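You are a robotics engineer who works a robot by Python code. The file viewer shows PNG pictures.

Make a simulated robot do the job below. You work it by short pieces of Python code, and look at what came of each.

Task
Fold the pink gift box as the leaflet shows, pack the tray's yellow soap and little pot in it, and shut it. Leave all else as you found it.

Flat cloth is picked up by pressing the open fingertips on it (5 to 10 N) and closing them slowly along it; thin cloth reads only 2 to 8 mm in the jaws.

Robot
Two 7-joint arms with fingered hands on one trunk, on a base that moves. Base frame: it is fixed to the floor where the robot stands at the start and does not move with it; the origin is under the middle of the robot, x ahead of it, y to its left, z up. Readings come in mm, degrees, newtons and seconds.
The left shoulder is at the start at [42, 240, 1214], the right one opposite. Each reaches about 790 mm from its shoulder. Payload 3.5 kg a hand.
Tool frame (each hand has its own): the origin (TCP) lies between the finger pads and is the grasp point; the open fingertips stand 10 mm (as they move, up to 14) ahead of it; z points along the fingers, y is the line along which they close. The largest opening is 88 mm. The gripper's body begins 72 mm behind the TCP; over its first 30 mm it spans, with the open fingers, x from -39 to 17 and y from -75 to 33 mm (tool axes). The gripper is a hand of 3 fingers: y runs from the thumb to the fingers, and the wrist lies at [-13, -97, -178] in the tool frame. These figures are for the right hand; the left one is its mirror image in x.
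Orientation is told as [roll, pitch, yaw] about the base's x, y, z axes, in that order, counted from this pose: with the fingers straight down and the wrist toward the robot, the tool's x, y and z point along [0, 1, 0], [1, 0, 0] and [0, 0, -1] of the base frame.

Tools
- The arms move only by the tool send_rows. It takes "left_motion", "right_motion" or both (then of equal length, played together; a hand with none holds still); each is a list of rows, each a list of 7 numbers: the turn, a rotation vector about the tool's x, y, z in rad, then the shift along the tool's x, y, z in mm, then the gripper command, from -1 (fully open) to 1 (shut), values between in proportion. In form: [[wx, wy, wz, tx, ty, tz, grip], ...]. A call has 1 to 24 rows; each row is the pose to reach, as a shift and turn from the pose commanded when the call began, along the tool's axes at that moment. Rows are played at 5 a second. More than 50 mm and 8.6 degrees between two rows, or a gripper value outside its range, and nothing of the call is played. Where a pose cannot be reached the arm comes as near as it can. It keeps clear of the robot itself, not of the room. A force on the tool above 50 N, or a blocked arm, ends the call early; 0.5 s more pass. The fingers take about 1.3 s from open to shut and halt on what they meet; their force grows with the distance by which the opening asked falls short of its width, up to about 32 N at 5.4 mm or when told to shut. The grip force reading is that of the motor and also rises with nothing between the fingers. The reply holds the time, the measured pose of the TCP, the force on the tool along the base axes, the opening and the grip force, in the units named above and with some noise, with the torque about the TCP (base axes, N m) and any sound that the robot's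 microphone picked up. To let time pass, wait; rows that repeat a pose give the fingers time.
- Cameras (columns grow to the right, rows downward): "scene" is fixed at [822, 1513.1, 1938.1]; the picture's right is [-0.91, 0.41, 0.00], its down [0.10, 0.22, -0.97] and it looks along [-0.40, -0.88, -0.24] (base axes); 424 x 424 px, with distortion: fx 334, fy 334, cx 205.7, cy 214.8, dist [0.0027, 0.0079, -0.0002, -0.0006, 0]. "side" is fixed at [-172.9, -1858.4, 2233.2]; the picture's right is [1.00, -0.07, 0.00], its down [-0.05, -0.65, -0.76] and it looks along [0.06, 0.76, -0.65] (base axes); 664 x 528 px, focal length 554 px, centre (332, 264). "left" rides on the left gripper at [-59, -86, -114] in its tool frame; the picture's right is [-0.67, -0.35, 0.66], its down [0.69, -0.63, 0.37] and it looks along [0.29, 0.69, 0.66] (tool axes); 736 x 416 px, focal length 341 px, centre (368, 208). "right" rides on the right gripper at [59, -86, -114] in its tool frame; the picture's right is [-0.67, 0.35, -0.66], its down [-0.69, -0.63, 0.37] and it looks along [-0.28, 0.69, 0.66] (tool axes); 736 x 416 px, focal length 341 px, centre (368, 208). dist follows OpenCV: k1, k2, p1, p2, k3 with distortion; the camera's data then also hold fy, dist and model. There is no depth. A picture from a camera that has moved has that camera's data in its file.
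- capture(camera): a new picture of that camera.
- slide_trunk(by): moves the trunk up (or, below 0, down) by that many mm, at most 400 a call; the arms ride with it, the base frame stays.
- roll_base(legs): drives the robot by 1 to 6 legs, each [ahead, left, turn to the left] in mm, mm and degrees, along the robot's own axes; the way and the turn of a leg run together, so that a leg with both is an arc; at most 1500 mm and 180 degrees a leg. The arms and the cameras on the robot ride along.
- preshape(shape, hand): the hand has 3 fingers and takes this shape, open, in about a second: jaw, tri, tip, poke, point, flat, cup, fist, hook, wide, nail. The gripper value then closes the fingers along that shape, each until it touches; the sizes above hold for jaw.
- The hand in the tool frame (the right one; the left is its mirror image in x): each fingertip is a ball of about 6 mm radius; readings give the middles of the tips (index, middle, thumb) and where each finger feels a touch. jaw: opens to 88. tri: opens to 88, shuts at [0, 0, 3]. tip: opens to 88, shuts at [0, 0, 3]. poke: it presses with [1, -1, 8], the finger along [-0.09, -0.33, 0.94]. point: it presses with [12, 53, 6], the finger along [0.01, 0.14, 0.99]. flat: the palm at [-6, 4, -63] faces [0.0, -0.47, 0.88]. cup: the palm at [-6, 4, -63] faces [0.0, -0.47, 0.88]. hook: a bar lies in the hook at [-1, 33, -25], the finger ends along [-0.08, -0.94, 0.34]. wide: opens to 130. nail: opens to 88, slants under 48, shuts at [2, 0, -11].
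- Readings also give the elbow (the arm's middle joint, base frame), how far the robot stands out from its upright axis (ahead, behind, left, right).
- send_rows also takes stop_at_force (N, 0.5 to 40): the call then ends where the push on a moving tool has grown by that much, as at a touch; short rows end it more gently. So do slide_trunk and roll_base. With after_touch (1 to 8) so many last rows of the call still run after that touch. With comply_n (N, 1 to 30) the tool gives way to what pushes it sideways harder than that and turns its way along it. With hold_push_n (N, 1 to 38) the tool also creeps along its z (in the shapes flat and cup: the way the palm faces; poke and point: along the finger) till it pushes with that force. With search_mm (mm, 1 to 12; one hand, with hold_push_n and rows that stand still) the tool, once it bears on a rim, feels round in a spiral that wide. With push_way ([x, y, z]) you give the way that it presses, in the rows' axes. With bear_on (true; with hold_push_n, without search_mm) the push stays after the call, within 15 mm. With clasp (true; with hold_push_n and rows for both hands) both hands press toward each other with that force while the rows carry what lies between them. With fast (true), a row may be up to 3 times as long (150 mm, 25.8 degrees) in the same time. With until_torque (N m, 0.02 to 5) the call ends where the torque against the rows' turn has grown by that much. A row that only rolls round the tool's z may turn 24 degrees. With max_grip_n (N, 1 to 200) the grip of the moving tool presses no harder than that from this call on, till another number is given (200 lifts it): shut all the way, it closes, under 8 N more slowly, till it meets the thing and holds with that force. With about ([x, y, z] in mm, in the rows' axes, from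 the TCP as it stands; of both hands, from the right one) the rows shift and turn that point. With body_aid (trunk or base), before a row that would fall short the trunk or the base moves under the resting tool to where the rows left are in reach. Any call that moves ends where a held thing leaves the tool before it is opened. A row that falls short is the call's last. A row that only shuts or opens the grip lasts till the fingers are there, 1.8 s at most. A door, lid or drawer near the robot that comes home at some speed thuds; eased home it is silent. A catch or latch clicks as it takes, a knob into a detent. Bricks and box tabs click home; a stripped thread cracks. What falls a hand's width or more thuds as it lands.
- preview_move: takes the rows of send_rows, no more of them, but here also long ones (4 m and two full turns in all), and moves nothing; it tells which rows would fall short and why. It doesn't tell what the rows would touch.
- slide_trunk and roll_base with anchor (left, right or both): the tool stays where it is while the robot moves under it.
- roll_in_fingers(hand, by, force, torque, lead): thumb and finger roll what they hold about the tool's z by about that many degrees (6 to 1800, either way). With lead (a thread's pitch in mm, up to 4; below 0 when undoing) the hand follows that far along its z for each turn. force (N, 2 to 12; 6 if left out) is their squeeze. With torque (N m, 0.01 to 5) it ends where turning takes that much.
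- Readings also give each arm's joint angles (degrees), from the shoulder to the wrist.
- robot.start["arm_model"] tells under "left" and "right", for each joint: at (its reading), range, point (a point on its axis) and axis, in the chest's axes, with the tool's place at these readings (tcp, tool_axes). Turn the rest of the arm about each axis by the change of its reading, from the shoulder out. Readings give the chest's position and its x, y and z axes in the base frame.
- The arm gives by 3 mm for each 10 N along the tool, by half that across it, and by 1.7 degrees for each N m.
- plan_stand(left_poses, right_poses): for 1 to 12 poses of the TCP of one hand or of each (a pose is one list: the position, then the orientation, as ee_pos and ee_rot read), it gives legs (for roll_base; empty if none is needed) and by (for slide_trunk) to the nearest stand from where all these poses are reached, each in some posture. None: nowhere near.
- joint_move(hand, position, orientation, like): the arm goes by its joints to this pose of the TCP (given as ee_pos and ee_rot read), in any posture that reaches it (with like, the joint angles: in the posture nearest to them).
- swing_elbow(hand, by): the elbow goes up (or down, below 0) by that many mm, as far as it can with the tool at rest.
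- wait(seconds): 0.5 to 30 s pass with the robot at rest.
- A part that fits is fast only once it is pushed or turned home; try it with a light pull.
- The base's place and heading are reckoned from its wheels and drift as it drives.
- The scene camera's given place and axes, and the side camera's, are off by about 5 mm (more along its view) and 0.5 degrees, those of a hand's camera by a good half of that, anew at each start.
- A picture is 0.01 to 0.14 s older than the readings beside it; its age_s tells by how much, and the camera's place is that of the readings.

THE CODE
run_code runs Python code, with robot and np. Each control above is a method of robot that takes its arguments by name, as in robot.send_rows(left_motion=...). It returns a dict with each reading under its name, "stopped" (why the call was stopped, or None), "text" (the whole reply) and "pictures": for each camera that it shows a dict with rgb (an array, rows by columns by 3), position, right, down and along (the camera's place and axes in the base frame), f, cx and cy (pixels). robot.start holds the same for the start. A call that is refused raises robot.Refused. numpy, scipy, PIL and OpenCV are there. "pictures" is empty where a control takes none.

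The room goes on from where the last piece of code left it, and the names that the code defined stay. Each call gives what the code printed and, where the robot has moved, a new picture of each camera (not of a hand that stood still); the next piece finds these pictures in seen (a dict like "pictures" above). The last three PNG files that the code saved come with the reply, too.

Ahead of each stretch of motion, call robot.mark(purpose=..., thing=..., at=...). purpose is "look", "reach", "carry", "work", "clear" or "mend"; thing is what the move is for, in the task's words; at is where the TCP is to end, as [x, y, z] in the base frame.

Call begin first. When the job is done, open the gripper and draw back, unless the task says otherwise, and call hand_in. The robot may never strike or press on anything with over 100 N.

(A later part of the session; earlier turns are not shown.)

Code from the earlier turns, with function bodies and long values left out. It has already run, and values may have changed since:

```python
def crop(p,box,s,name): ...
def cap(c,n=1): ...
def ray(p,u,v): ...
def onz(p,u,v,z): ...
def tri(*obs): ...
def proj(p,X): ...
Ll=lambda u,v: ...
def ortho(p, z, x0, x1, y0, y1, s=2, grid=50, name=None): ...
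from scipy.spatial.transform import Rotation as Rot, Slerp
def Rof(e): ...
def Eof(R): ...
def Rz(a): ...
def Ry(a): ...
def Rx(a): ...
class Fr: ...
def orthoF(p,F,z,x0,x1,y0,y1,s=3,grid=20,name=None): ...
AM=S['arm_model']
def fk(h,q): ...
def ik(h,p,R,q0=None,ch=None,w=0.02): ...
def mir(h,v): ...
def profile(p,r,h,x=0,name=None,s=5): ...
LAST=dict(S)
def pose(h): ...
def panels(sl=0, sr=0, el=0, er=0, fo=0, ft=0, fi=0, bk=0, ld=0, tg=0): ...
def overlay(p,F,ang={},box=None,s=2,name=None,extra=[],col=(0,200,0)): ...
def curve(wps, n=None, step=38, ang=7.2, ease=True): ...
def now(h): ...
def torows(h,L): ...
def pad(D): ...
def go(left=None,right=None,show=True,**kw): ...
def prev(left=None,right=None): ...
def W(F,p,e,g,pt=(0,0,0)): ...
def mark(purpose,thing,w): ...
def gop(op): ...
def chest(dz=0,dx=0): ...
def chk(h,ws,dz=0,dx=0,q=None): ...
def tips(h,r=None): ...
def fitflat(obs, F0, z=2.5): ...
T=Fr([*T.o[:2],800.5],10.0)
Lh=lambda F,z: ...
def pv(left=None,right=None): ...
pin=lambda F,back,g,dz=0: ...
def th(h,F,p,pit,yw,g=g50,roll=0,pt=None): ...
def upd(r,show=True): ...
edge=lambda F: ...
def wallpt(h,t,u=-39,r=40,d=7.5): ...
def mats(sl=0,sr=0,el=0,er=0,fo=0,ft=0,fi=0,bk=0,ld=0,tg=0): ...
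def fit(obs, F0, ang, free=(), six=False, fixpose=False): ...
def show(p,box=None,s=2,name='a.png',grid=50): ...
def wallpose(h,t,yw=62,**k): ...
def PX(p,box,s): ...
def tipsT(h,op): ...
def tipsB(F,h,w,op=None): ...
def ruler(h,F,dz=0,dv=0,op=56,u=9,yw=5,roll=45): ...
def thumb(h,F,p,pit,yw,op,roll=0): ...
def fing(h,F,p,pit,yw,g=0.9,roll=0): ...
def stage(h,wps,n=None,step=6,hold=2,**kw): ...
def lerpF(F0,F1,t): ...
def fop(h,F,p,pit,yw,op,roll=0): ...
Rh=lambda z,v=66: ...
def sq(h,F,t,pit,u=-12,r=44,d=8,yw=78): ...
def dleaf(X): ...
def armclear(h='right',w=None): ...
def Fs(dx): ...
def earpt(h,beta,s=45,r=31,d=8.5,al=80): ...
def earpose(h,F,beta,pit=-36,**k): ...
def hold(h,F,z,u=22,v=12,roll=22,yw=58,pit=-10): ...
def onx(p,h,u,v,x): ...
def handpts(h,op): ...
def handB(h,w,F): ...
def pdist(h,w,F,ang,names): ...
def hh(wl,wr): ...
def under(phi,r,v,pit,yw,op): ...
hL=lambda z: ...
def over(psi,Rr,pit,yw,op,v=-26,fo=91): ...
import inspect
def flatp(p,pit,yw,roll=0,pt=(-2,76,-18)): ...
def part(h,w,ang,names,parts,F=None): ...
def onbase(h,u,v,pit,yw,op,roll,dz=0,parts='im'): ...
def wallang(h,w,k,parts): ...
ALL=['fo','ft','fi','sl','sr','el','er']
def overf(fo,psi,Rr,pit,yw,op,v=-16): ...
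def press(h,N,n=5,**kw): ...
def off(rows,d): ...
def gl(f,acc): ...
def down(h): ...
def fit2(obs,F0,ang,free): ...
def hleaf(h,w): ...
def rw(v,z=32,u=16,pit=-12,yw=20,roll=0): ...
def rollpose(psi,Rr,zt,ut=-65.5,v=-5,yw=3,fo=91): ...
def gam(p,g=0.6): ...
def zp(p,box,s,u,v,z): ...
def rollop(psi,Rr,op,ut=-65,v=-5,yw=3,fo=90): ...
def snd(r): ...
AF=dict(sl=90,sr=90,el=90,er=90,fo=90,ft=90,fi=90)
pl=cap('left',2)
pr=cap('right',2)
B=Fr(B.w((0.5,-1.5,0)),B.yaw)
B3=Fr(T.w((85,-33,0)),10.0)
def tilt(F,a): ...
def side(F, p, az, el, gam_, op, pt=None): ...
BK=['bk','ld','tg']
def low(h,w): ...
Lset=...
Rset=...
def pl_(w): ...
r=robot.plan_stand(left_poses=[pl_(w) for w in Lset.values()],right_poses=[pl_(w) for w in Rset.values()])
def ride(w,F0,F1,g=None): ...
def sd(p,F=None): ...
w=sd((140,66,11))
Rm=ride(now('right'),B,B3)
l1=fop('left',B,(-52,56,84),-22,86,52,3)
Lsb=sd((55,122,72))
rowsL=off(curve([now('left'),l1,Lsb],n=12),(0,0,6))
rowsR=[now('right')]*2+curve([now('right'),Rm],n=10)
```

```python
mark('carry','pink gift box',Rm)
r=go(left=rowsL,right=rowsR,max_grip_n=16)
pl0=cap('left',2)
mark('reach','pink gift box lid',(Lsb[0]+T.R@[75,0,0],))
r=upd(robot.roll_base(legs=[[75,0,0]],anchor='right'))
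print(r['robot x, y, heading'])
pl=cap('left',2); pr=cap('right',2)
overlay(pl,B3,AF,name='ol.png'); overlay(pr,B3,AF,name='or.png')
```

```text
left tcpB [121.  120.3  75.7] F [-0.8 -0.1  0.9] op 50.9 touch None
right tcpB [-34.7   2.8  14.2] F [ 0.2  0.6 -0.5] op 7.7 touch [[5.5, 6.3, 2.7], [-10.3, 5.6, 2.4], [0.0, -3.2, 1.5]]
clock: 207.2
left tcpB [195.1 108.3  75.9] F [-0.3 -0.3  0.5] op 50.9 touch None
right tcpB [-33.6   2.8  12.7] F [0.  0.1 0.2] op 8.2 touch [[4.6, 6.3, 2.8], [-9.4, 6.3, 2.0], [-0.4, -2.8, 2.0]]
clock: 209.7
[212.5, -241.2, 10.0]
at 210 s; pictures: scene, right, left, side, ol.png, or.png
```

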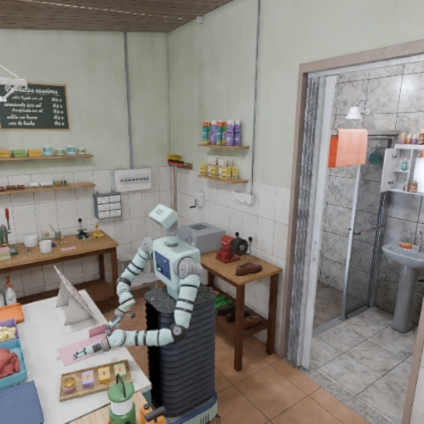

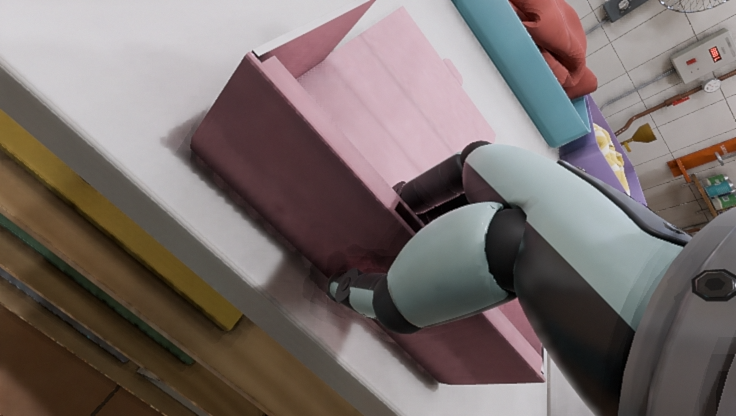

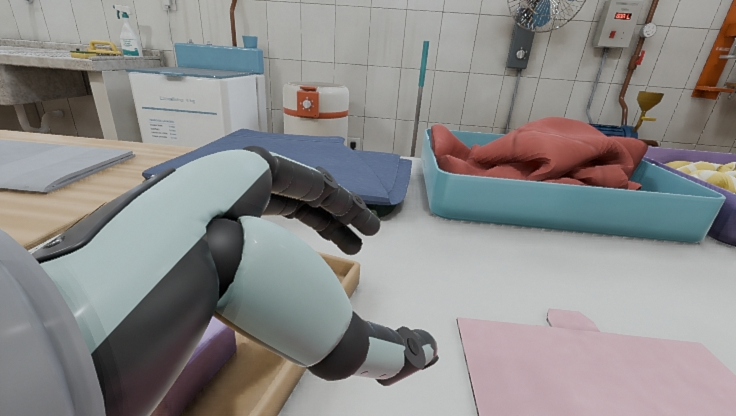

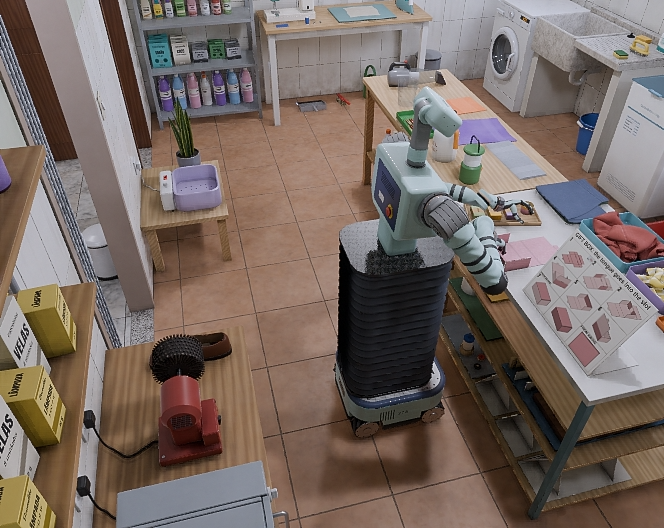

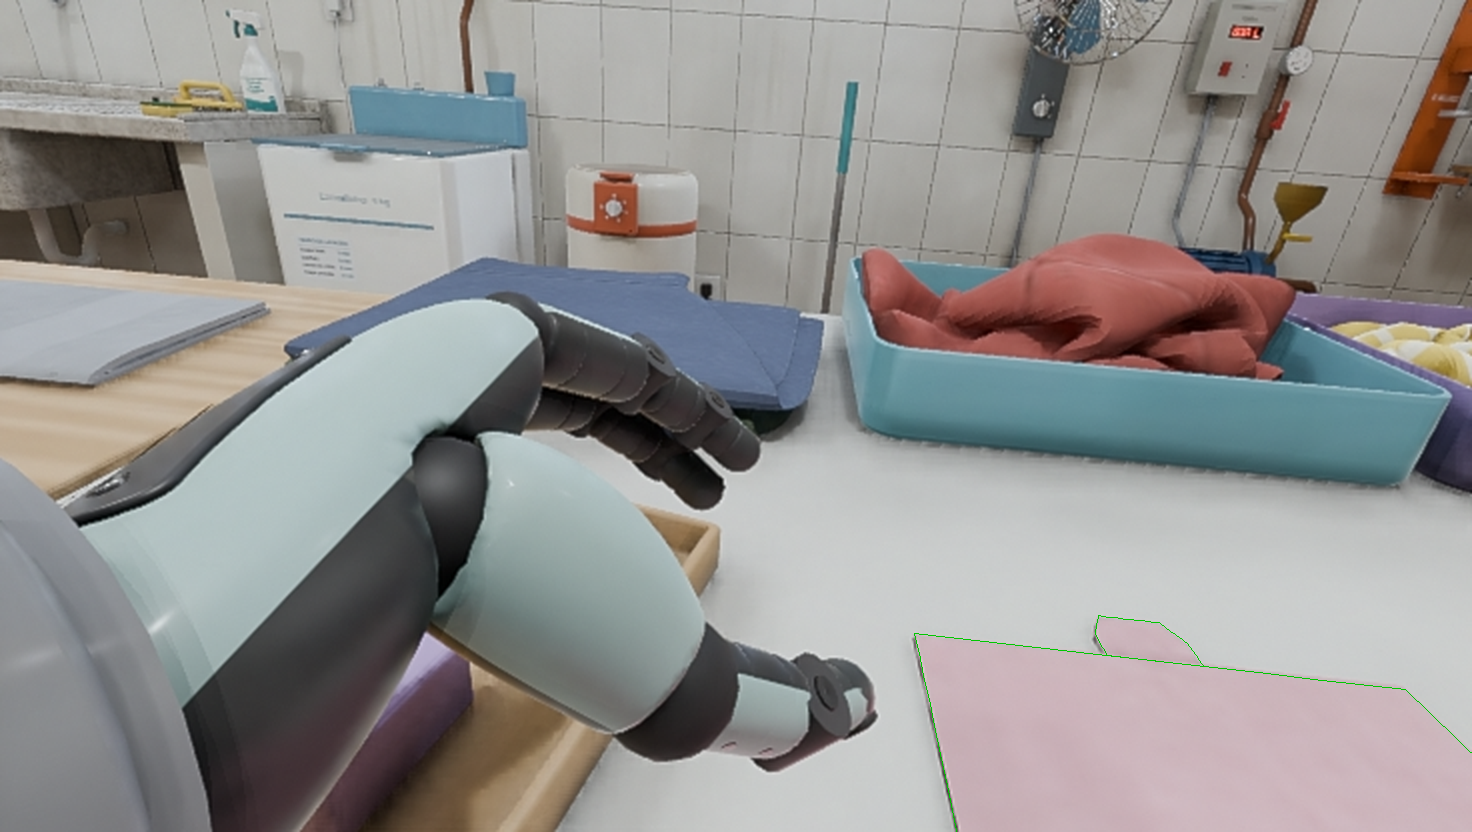

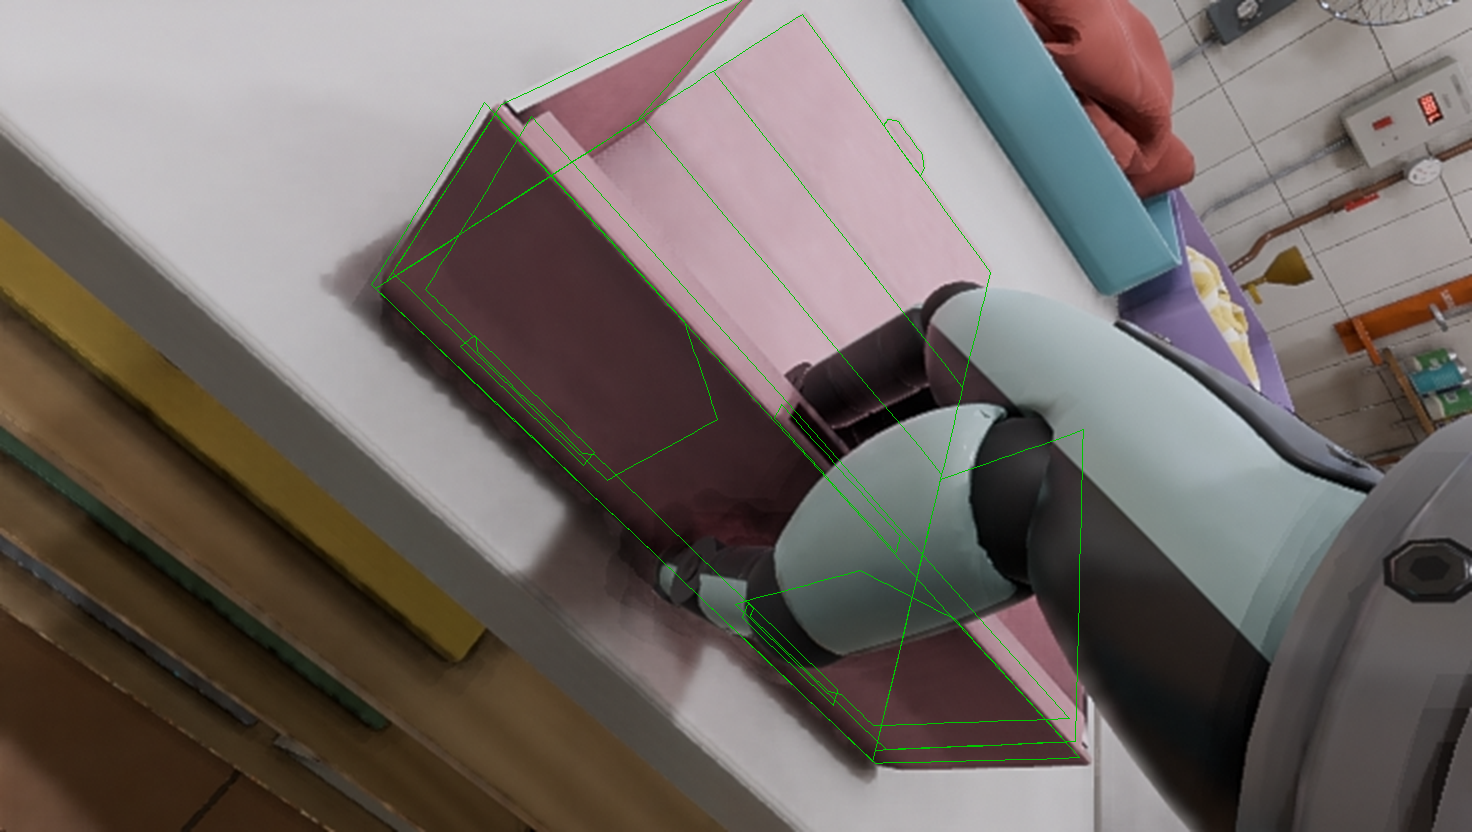

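```python
B=B3
def trayclear(w,h='left'):
    P,r,n=handB(h,w,T); rim=193+(P[:,0]-37)*(120-193)/(342-37); d=P[:,1]-rim
    out=[]
    for inset,top in ((0,22),(25,34)):
        dd=np.hypot(np.maximum(inset-d,0),np.maximum(P[:,2]-top,0))-r; dd[(P[:,0]>345)|(P[:,0]<20)]=99; out.append((round(float(dd.min())),n[dd.argmin()]))
    return out
Lpre=sd((136,100,20)); Lin=sd((142,67,12))
print(trayclear(Lpre),trayclear(Lin),low('left',Lin))
Rt=ride(now('right'),B,tilt(B,15)); Rt=(Rt[0]+[0,0,0.8],Rt[1],Rt[2])
rowsR=curve([now('right'),Rt],n=6)
rowsL=curve([now('left'),sd((134,108,42)),Lpre],n=6)
print(pv(left=rowsL,right=rowsR),[trayclear(w) for w in rowsL][-3:])
```

```text
[(18, 'm1.6'), (26, 'p3.0')] [(34, 'p3.0'), (46, 'p4.0')] (5.7, 't0.0')
6 rows: every row is in reach [[(27, 'm1.0'), (32, 'm2.0')], [(21, 'm1.4'), (28, 'm2.2')], [(18, 'm1.6'), (26, 'p3.0')]]
at 210 s; pictures: scene, side
```

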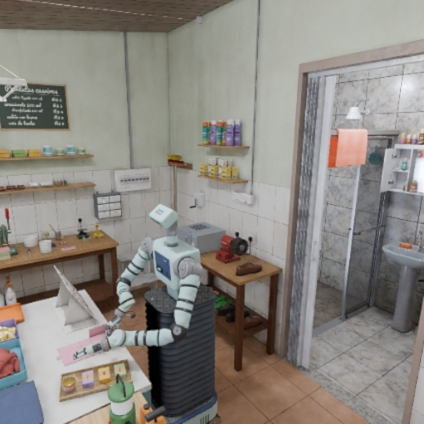

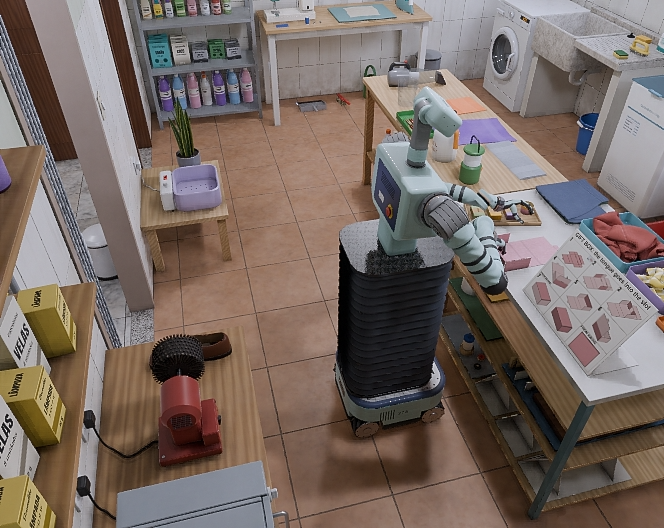

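```python
print(T.l(LAST['left_elbow']).round(),armclear('left')[1],armclear('left',Lpre)[1],armclear('left',Lin)[1])
assert min(p[2] for p in armclear('left',Lpre)[1])>70
mark('work','pink gift box lid',Rt)
r=go(left=rowsL,right=rowsR,max_grip_n=22)
print(T.l(LAST['left_elbow']).round())
pl=cap('left',2); pr=cap('right',2)
overlay(pl,tilt(B,13),AF,name='ol.png'); overlay(pr,tilt(B,13),AF,name='or.png')
```

```text
[-174.  341.  179.] [[-173.0, 340.0, 176.0], [-90.0, 300.0, 150.0], [66.0, 184.0, 141.0], [117.0, 170.0, 125.0]] [[-182.0, 286.0, 151.0], [-99.0, 256.0, 114.0], [71.0, 166.0, 88.0], [122.0, 151.0, 73.0]] [[-176.0, 251.0, 149.0], [-94.0, 221.0, 109.0], [77.0, 133.0, 80.0], [128.0, 118.0, 65.0]]
left tcpB [162.8 116.1  29.3] F [-0.5  0.1 -0.7] op 50.9 touch None
right tcpB [-57.5  -2.   15.6] F [ 0.4  0.9 -0.2] op 7.0 touch [[4.7, 6.3, 2.2], [-7.0, 3.6, -0.3], [2.0, -3.3, 2.1]]
clock: 211.9
[-183.  288.  154.]
at 212 s; pictures: scene, right, left, side, ol.png, or.png
```

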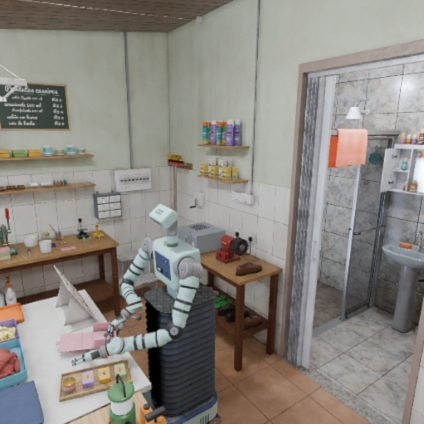

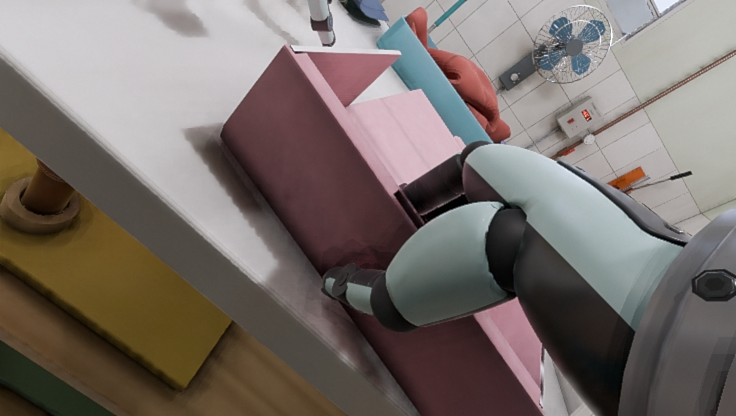

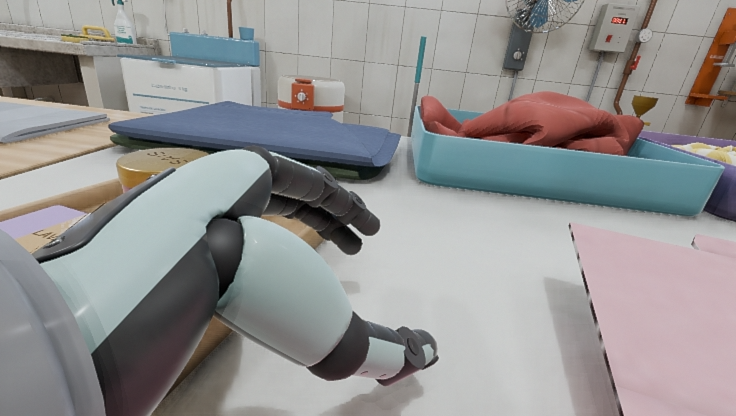

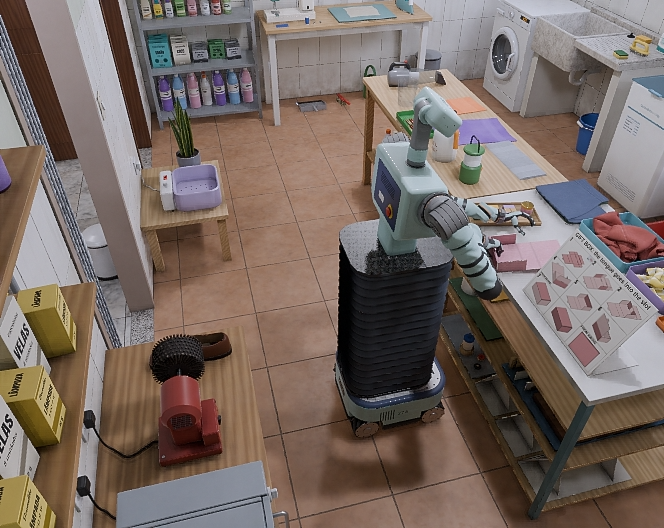

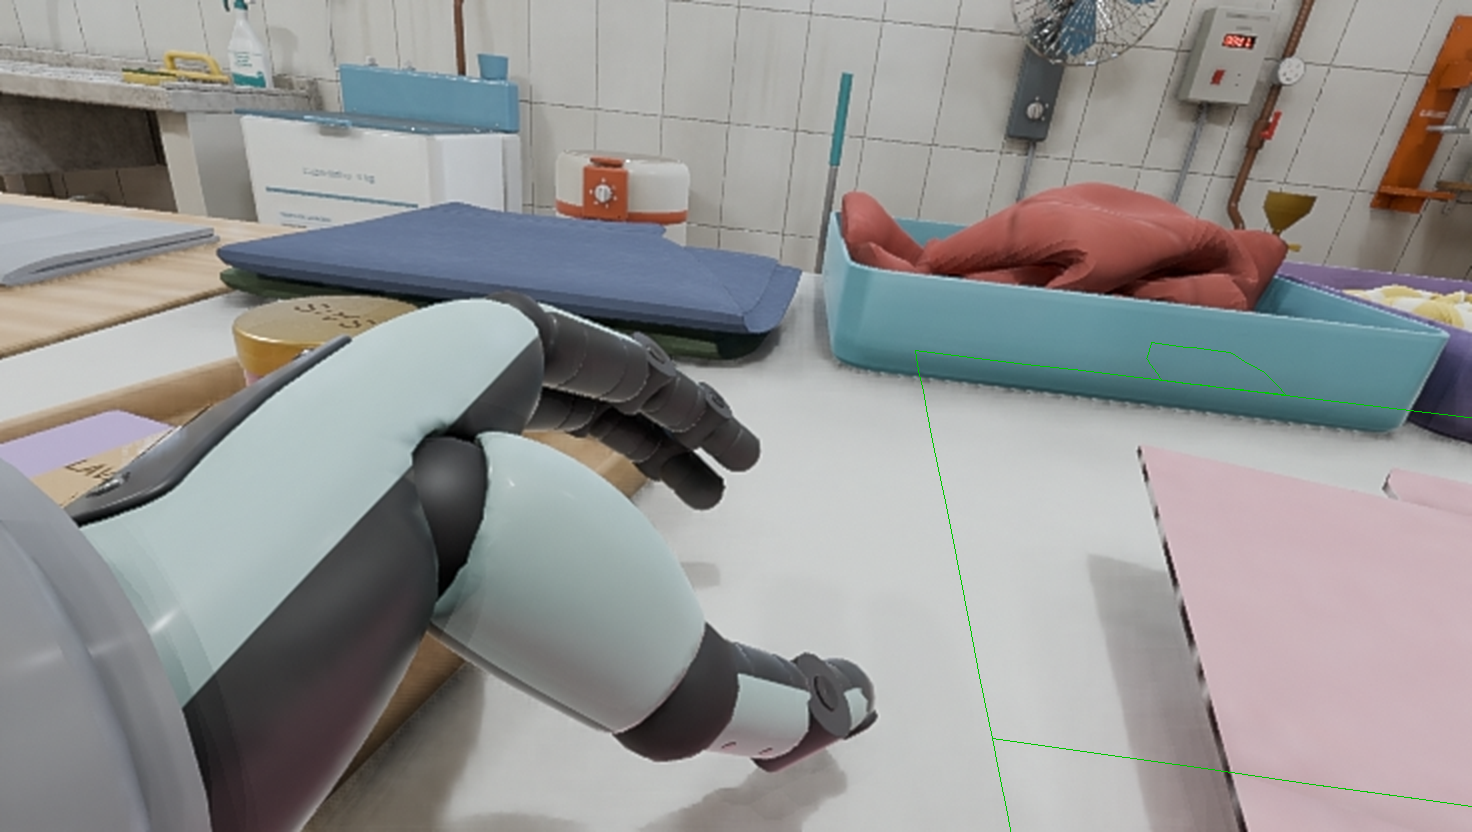

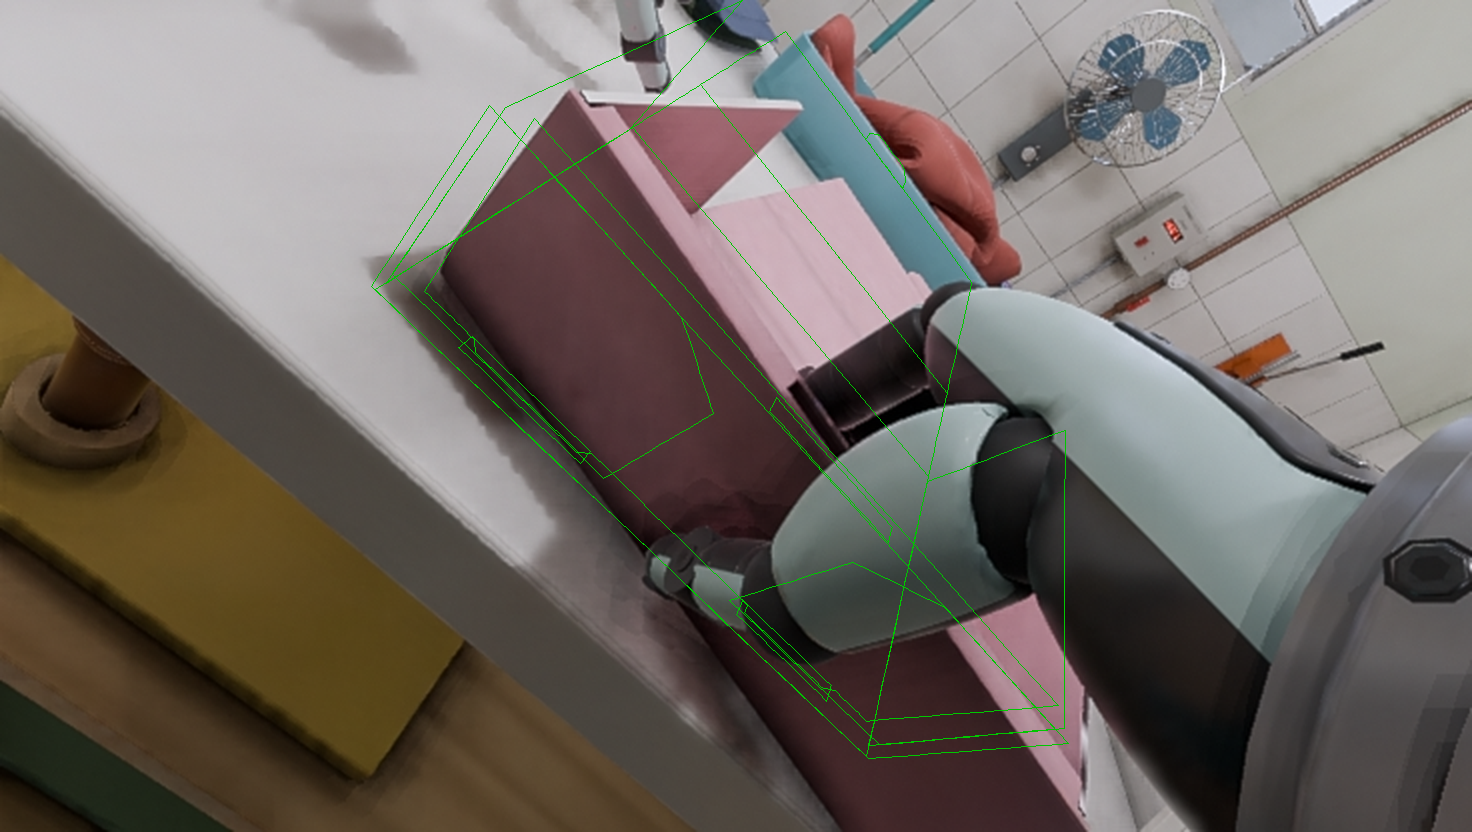

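```python
L=PX(pl,(0,0),2); Rq=PX(pr,(0,0),2)
obs=[L(1142,447,'ld',(220,81.5,2)),L(1392,470,'tg',(241,11,2)),L(1398,500,'tg',(220,16,2)),
Rq(572,90,'fo',(-111,82.5,0)),Rq(441,270,'fo',(-55,82.5,0)),Rq(800,101,'sl',(53,135,0)),Rq(843,179,'ld',(220,81.5,2)),Rq(786,388,'ft',(-111,17.5,0)),Rq(1084,812,'fo',(-111,-82.5,0)),Rq(697,211,'sl',(53,81.5,2))]
Bt,A=fit(obs,Fr(B.o,0),dict(AF,bk=0,ld=0),free=('bk',),six=True)
overlay(pl,Bt,A,name='ol.png'); overlay(pr,Bt,A,name='or.png')
for q in [(140,81.5,0),(112,81.5,0),(220,81.5,0),(220,-81.5,0),(-56,81.5,0),(-56,-81.5,0),(56,-81.5,0)]: print(q,T.l(Bt.w((mats(**A)['bk' if q[0]>56 else 'base']@np.r_[q,1])[:3])).round(1))
print(Bt.l(tips('right')).round(1),Bt.l(tips('left')).round(1))
```

```text
T [ 82.6 -48.5   8.5] yaw -5.2 roll,pitch [ 0.5 -8.8] {'sl': 90.0, 'sr': 90.0, 'el': 90.0, 'er': 90.0, 'fo': 90.0, 'ft': 90.0, 'fi': 90.0, 'bk': -2.3, 'ld': 0.0} res [1.2 1.2 0.9 0.1 0.3 0.7 1.5 1.1 1.2 0.8]
(140, 81.5, 0) [237.8  -6.2  27.1]
(112, 81.5, 0) [210.9   1.1  24. ]
(220, 81.5, 0) [314.5 -27.   36.1]
(220, -81.5, 0) [ 272.  -184.4   34.6]
(-56, 81.5, 0) [50.4 44.7  0.7]
(-56, -81.5, 0) [   7.9 -112.7   -0.7]
(56, -81.5, 0) [ 114.7 -141.7   16.3]
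[[-46.2   5.9  13.7]
 [-46.2  -7.5  14.7]
 [-61.6  -0.3  13. ]] [[153.7 188.    6.7]
 [147.7 195.1  -3.9]
 [104.2 148.3  -6.1]]
at 212 s; pictures: ol.png, or.png
```

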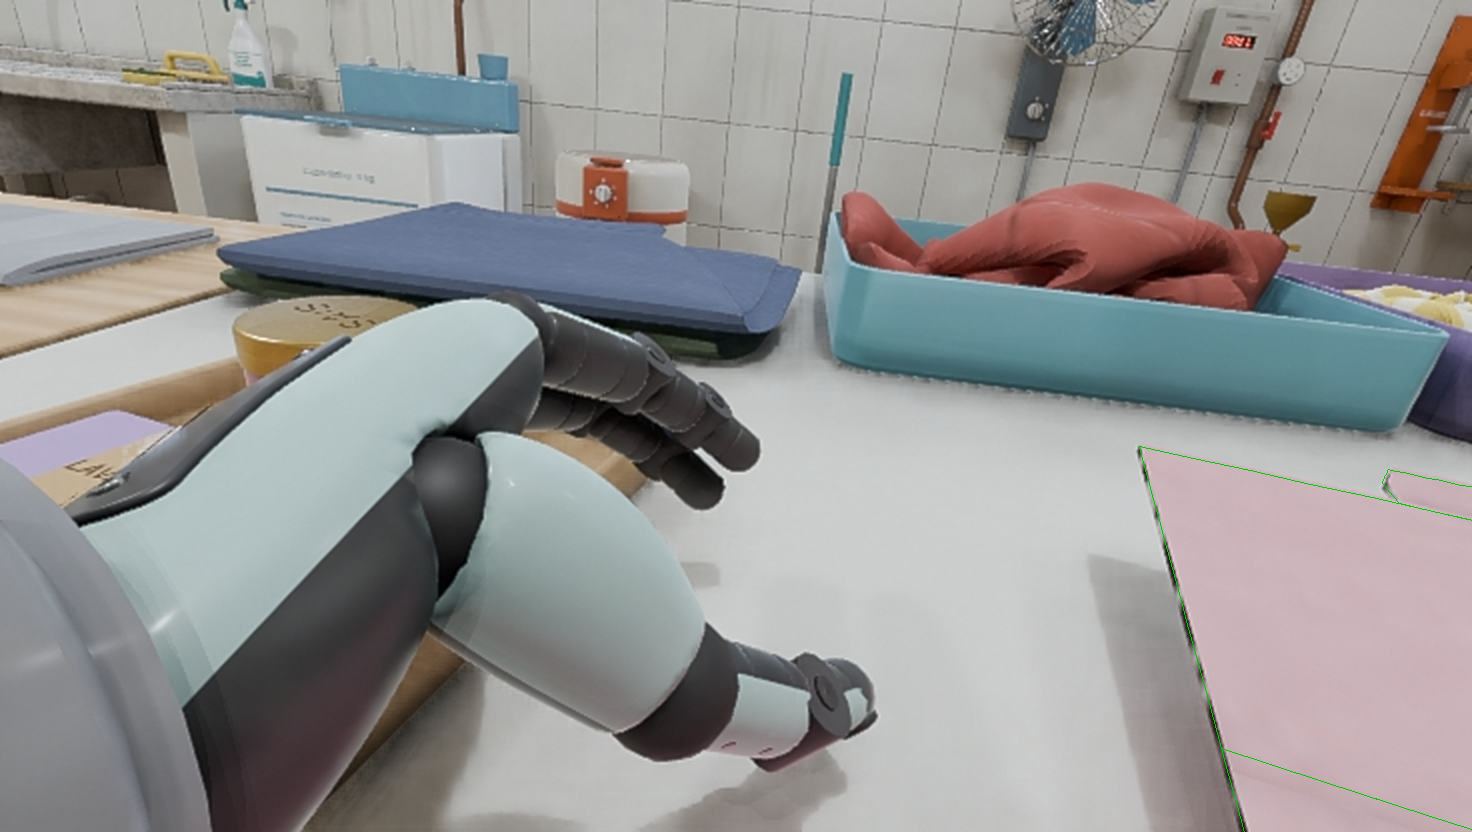

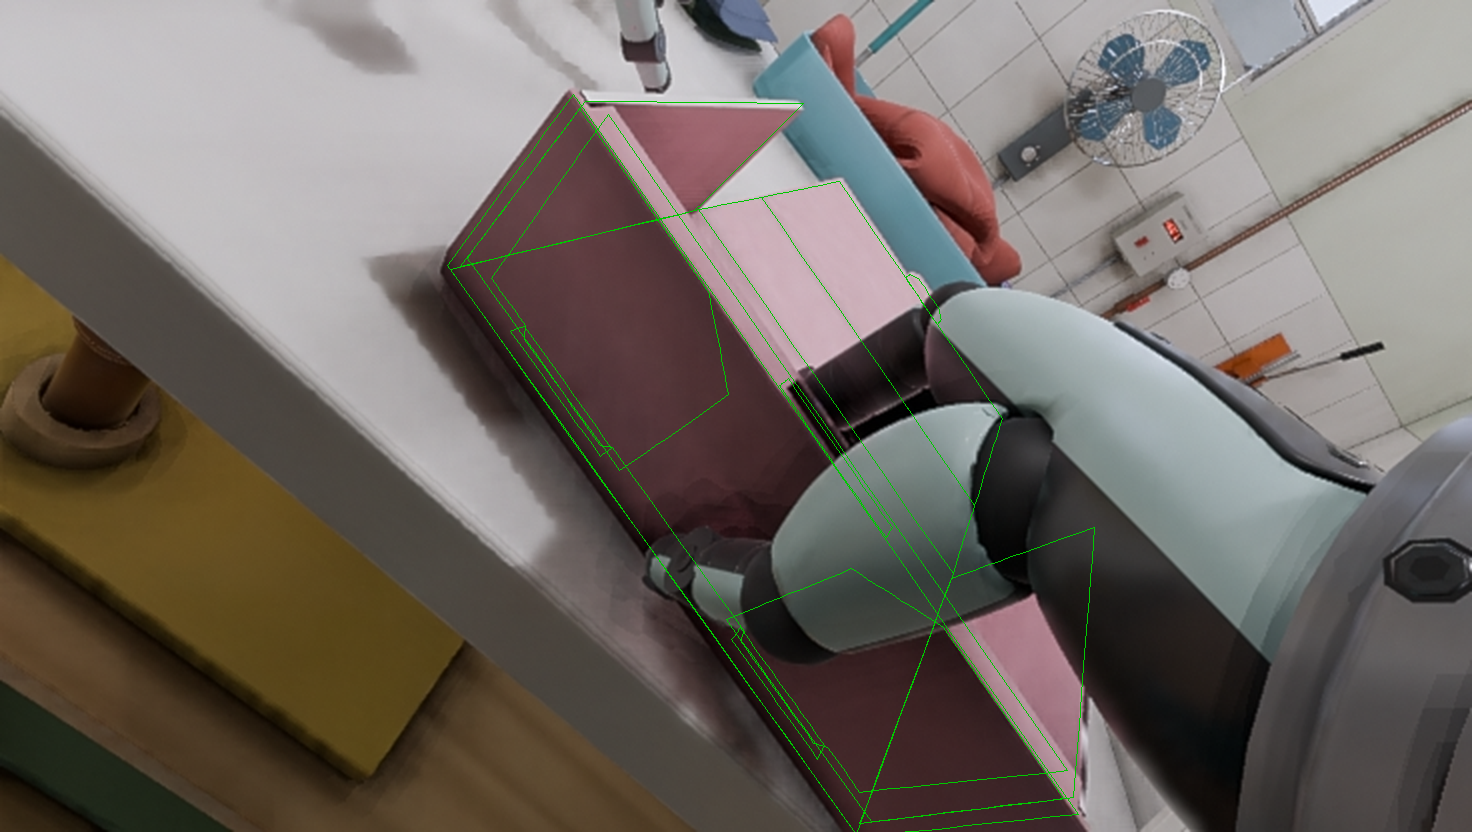

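```python
def mk(o,R):
    F=Fr(o,0); F.o=np.array(o,float); F.R=R; F.yaw=np.degrees(np.arctan2(R[1,0],R[0,0])); return F
def about(F,p,rv):
    Q=Rot.from_rotvec(np.radians(rv)).as_matrix(); return mk(p+Q@(F.o-p),Q@F.R)
e0=Bt.w((-57,0,0))
Bt2=about(about(Bt,e0,-4.5*Bt.R[:,1]),e0,[0,0,13.])
Rt=ride(now('right'),Bt,Bt2)
Bf=Fr(np.r_[(e0+57*np.array([np.cos(np.radians(Bt2.yaw)),np.sin(np.radians(Bt2.yaw)),0]))[:2],800.5],Bt2.yaw)
print(T.l(Bf.o),Bf.yaw)
Lin=sd((146,67,11.5),Bf)
rowsR=curve([now('right'),Rt],n=8)
rowsL=curve([now('left'),sd((142,96,12.5),Bf),Lin],n=8)
print(pv(left=rowsL,right=rowsR),pdist('left',Lin,Bt2,dict(AF,bk=-2.3),BK+['sl']),trayclear(rowsL[2]))
mark('reach','pink gift box lid',Lin)
r=go(left=rowsL,right=rowsR)
pl=cap('left',2); pr=cap('right',2)
overlay(pl,Bt2,dict(AF,bk=-2.3),name='ol.png'); overlay(pr,Bt2,dict(AF,bk=-2.3),name='or.png')
```

```text
[ 85.2 -36.    0. ] 7.75988644143527
8 rows: every row is in reach (4.8, 'ld', 't1.8', [129.0, 82.0]) [(18, 'p3.0'), (24, 'p4.0')]
left tcpB [175.1  74.1  21.9] F [ 0.2  0.4 -0.2] op 50.9 touch None
right tcpB [-58.1  -4.   15.3] F [ 0.2 -0.2  0.8] op 6.5 touch [[5.0, 6.3, 3.1], [-8.1, 4.4, 0.8], [1.1, -2.2, 2.0]]
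clock: 213.9
at 214 s; pictures: scene, right, left, side, ol.png, or.png
```

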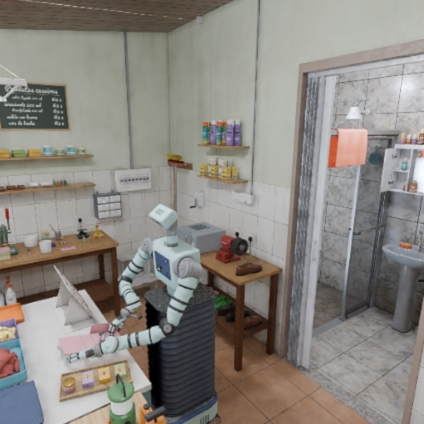

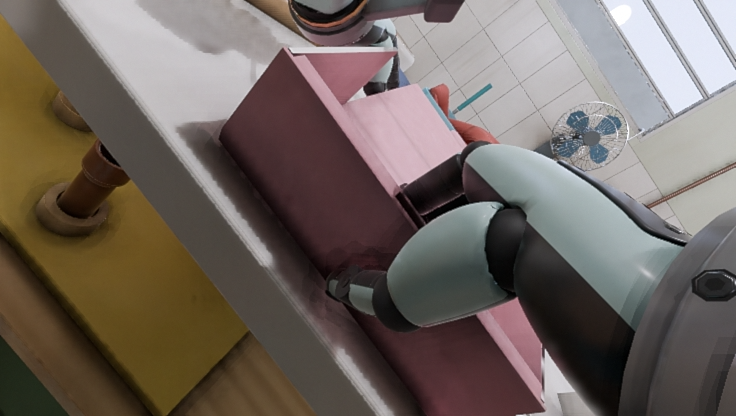

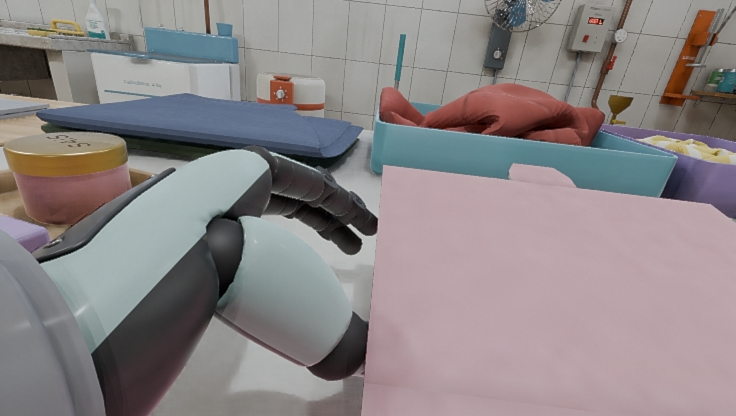

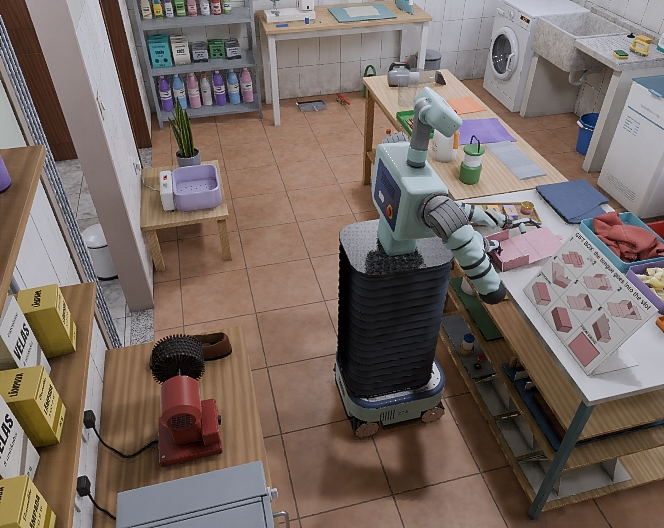

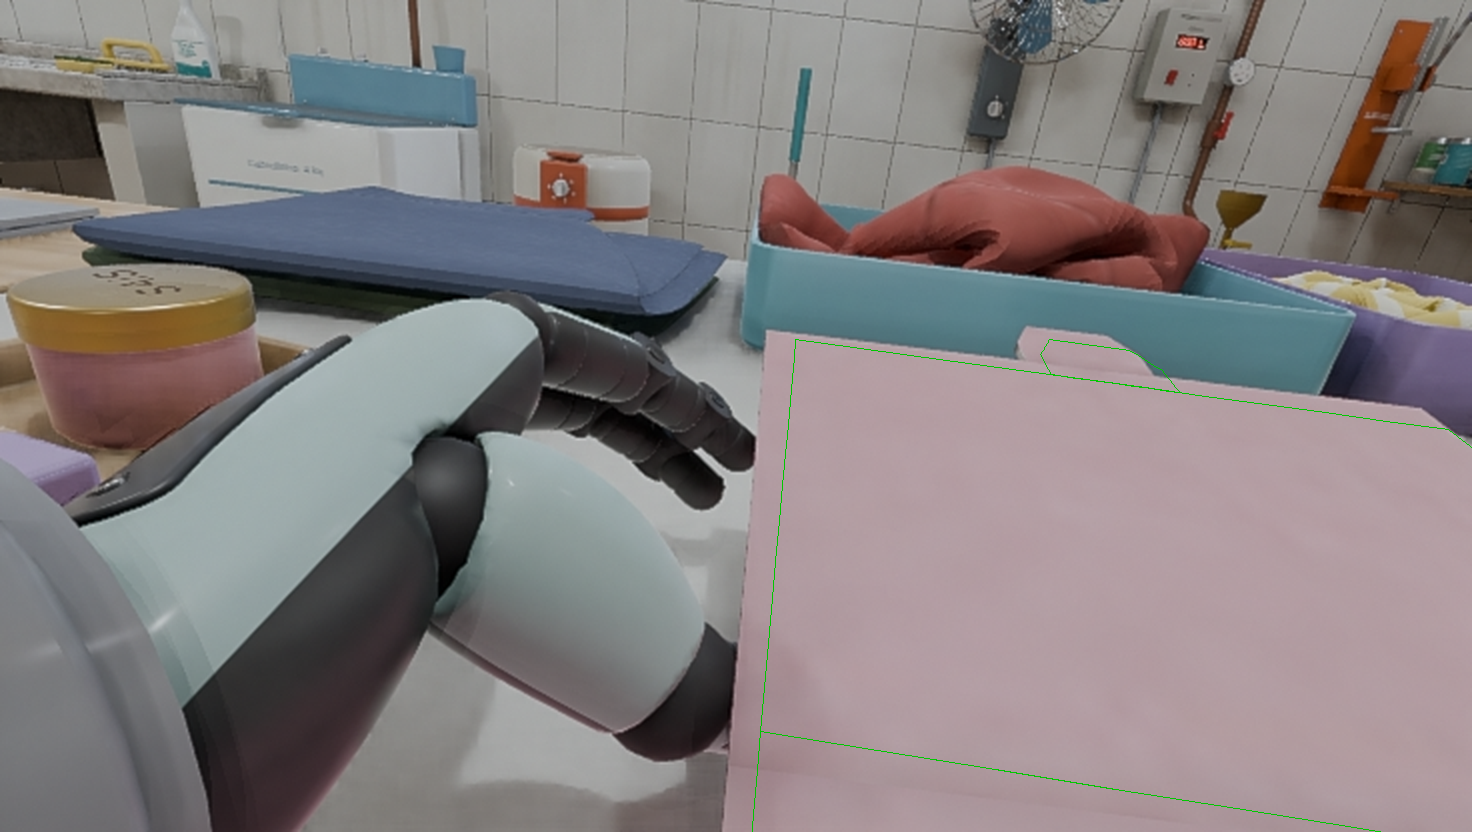

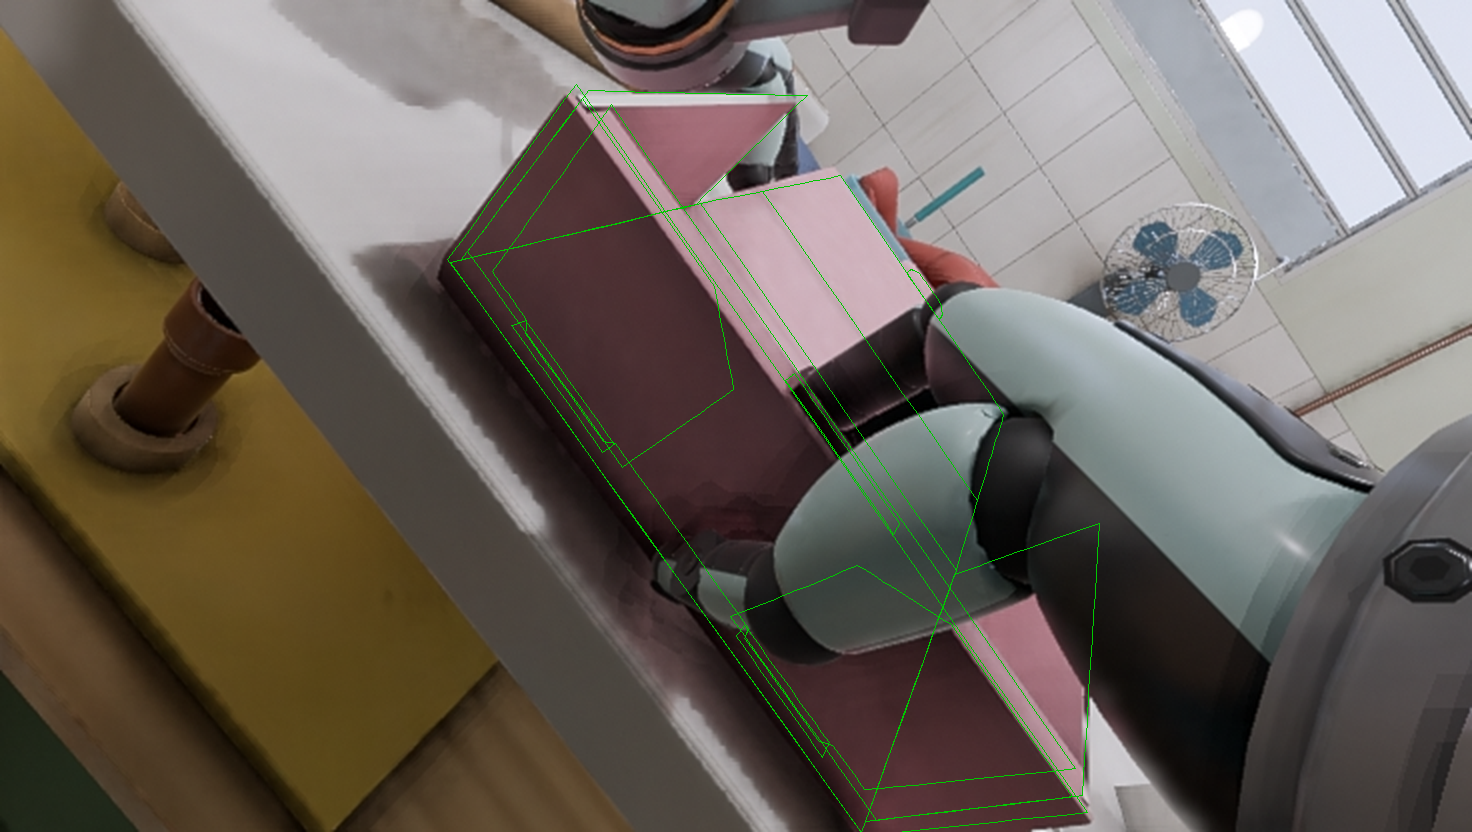

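```python
L=PX(pl,(0,0),2); Rq=PX(pr,(0,0),2)
obs=[L(767,331,'ld',(220,81.5,2)),L(1027,326,'tg',(241,11,2)),L(1420,408,'ld',(220,-81.5,2)),L(724,768,'ld',(112,81.5,2)),
Rq(570,92,'fo',(-111,82.5,0)),Rq(440,270,'fo',(-55,82.5,0)),Rq(797,102,'sl',(53,135,0)),Rq(838,167,'ld',(220,81.5,2)),Rq(1090,822,'fo',(-111,-82.5,0)),Rq(695,205,'sl',(53,81.5,2))]
Bt,A=fit(obs,Bf,dict(AF,bk=0,ld=0),free=('bk',),six=True)
e0=Bt.w((-57,0,0)); Bf=Fr(np.r_[(e0+57*np.array([np.cos(np.radians(Bt.yaw)),np.sin(np.radians(Bt.yaw)),0]))[:2],800.5],Bt.yaw); B=Bf
print(T.l(B.o),B.yaw,B.l(tips('left')).round(1),B.l(tips('right')).round(1),Eof(B.R.T@now('right')[1]))
FR=['fo','ft','fi']
for u in (14,17,20,23):
    w,_=onbase('right',u,4,8,4,88,0); print(u,tipsB(B,'right',w).round().tolist(),part('right',w,AF,FR,'tp'))
pot_obs=[pl]
```

```text
T [ 83.4 -36.6  11.4] yaw 9.7 roll,pitch [  0.4 -12.8] {'sl': 90.0, 'sr': 90.0, 'el': 90.0, 'er': 90.0, 'fo': 90.0, 'ft': 90.0, 'fi': 90.0, 'bk': -0.6, 'ld': 0.0} res [1.2 0.6 1.6 2.7 0.9 1.6 2.4 2.4 1.  2.4]
[ 84.8 -36.6   0. ] 9.680134388333204 [[204.5  88.2  32.9]
 [202.5  96.2  21.4]
 [148.2  63.6  12.3]] [[-48.8   6.1  15.5]
 [-48.3  -7.1  17.3]
 [-63.6  -1.3  10.8]] [ -2.3 -19.   15.4]
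14 [[13.0, 11.0, 9.0], [15.0, -3.0, 8.0], [-85.0, -0.0, 24.0]] (2.2, 'ft', 't2.2', [-110.0, 1.0])
17 [[16.0, 11.0, 9.0], [18.0, -3.0, 8.0], [-82.0, -0.0, 24.0]] (0.4, 'fo', 't2.0', [-110.0, 0.0])
20 [[19.0, 11.0, 9.0], [21.0, -3.0, 8.0], [-79.0, -0.0, 24.0]] (-2.2, 'fo', 't1.8', [-110.0, 0.0])
23 [[22.0, 11.0, 9.0], [24.0, -3.0, 8.0], [-76.0, -0.0, 24.0]] (-4.7, 'ft', 't1.8', [-110.0, 0.0])
at 214 s; pictures: none, as the robot has not moved
```

```python
w1=fop('right',B,(-41,0,21),-14,12,24)
w2=fop('right',B,(-16,2,27),-6,8,58)
w3=fop('right',B,(6,4,25),0,5,88)
w4,_=onbase('right',15.5,4,8,4,88,0,dz=1.5)
rows=curve([now('right'),w1,w2,w3],n=9,ease=False)+curve([w3,w4],n=3,ease=False)
Bm=tilt(B,10)
for w in rows:
    wl=(w[0],w[1],min(1,w[2]+0.2))
    print(tipsB(B,'right',w).round().tolist(),part('right',w,AF,FR,'tp',Bm)[0],part('right',wl,AF,FR,'tp',Bm)[0],part('right',w,AF,FR+['base'],'im',Bm)[:2])
print(pv(right=rows))
```

```text
[[-50.0, 6.0, 17.0], [-45.0, -7.0, 17.0], [-69.0, -3.0, 12.0]] 3.0 -0.2 (-3.7, 'fi')
[[-45.0, 6.0, 20.0], [-41.0, -7.0, 19.0], [-74.0, -5.0, 12.0]] 8.0 3.7 (1.1, 'fi')
[[-40.0, 7.0, 22.0], [-36.0, -7.0, 22.0], [-79.0, -5.0, 14.0]] 12.3 8.0 (6.7, 'fi')
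[[-33.0, 7.0, 25.0], [-29.0, -6.0, 24.0], [-81.0, -6.0, 16.0]] 14.7 10.4 (10.7, 'base')
[[-25.0, 8.0, 27.0], [-22.0, -5.0, 26.0], [-83.0, -6.0, 19.0]] 14.3 12.0 (11.1, 'base')
[[-17.0, 9.0, 27.0], [-14.0, -5.0, 26.0], [-86.0, -5.0, 21.0]] 12.6 11.3 (10.4, 'base')
[[-10.0, 9.0, 27.0], [-7.0, -4.0, 26.0], [-89.0, -5.0, 22.0]] 11.4 10.0 (9.1, 'base')
[[-3.0, 10.0, 27.0], [0.0, -4.0, 26.0], [-91.0, -4.0, 24.0]] 10.3 8.8 (7.2, 'base')
[[5.0, 11.0, 25.0], [7.0, -3.0, 24.0], [-94.0, -2.0, 26.0]] 9.2 7.9 (4.7, 'base')
[[8.0, 11.0, 20.0], [10.0, -3.0, 19.0], [-91.0, -2.0, 26.0]] 4.4 3.0 (-0.7, 'base')
[[11.0, 11.0, 16.0], [13.0, -3.0, 14.0], [-87.0, -1.0, 25.0]] -0.3 -1.7 (-6.1, 'base')
[[14.0, 11.0, 11.0], [16.0, -3.0, 10.0], [-84.0, -0.0, 25.0]] -5.0 -6.8 (-7.4, 'base')
12 rows: every row is in reach
at 214 s; pictures: scene, side
```

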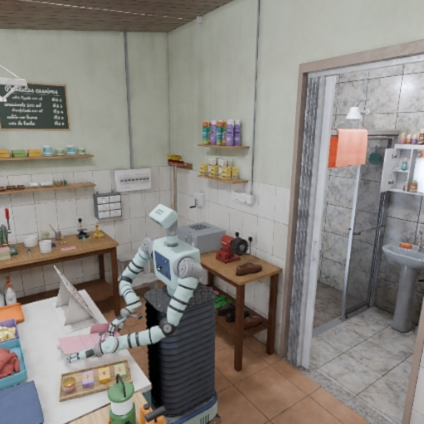

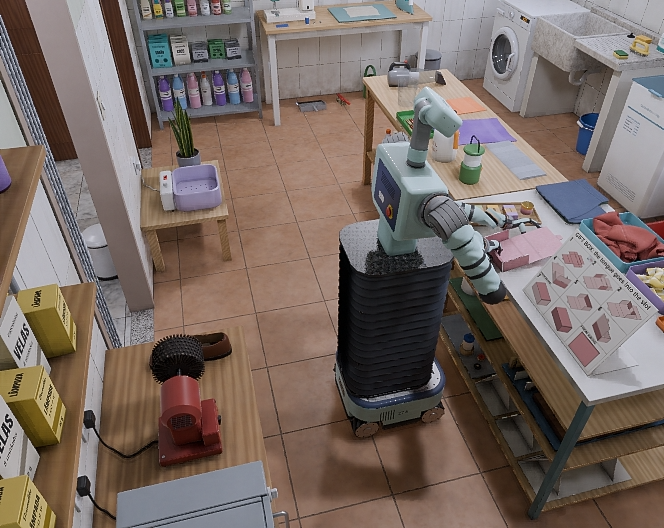

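```python
mark('work','pink gift box base',w4)
r=go(right=rows,max_grip_n=200)
r=press('right',16,5)
print(B.l(tips('left')).round(1),B.l(tips('right')).round(1))
pl=cap('left',2); pr=cap('right',2); A1=dict(AF,bk=24,ld=5)
overlay(pl,B,A1,name='ol.png'); overlay(pr,B,A1,name='or.png')
```

```text
left tcpB [174.9  79.   21.7] F [ 0.7 -0.4 -0.2] op 51.7 touch None
right tcpB [-34.4   5.2  20.1] F [-0.8  0.6  0.3] op 82.1 touch None
clock: 216.5
left tcpB [173.8  78.1  22.1] F [ 0.7  0.5 -0.5] op 51.7 touch None
right tcpB [-33.2   3.1  18.1] F [-3.6 -1.1 18.9] op 82.4 touch [None, [-7.3, 50.8, 10.5], None]
clock: 218.0
[[203.5  87.7  33.1]
 [201.5  95.7  21.7]
 [146.1  62.3  11.6]] [[ 11.7  11.2   9.9]
 [ 14.3  -1.7   8.6]
 [-82.7   0.   22.5]]
at 218 s; pictures: scene, right, side, ol.png, or.png
```

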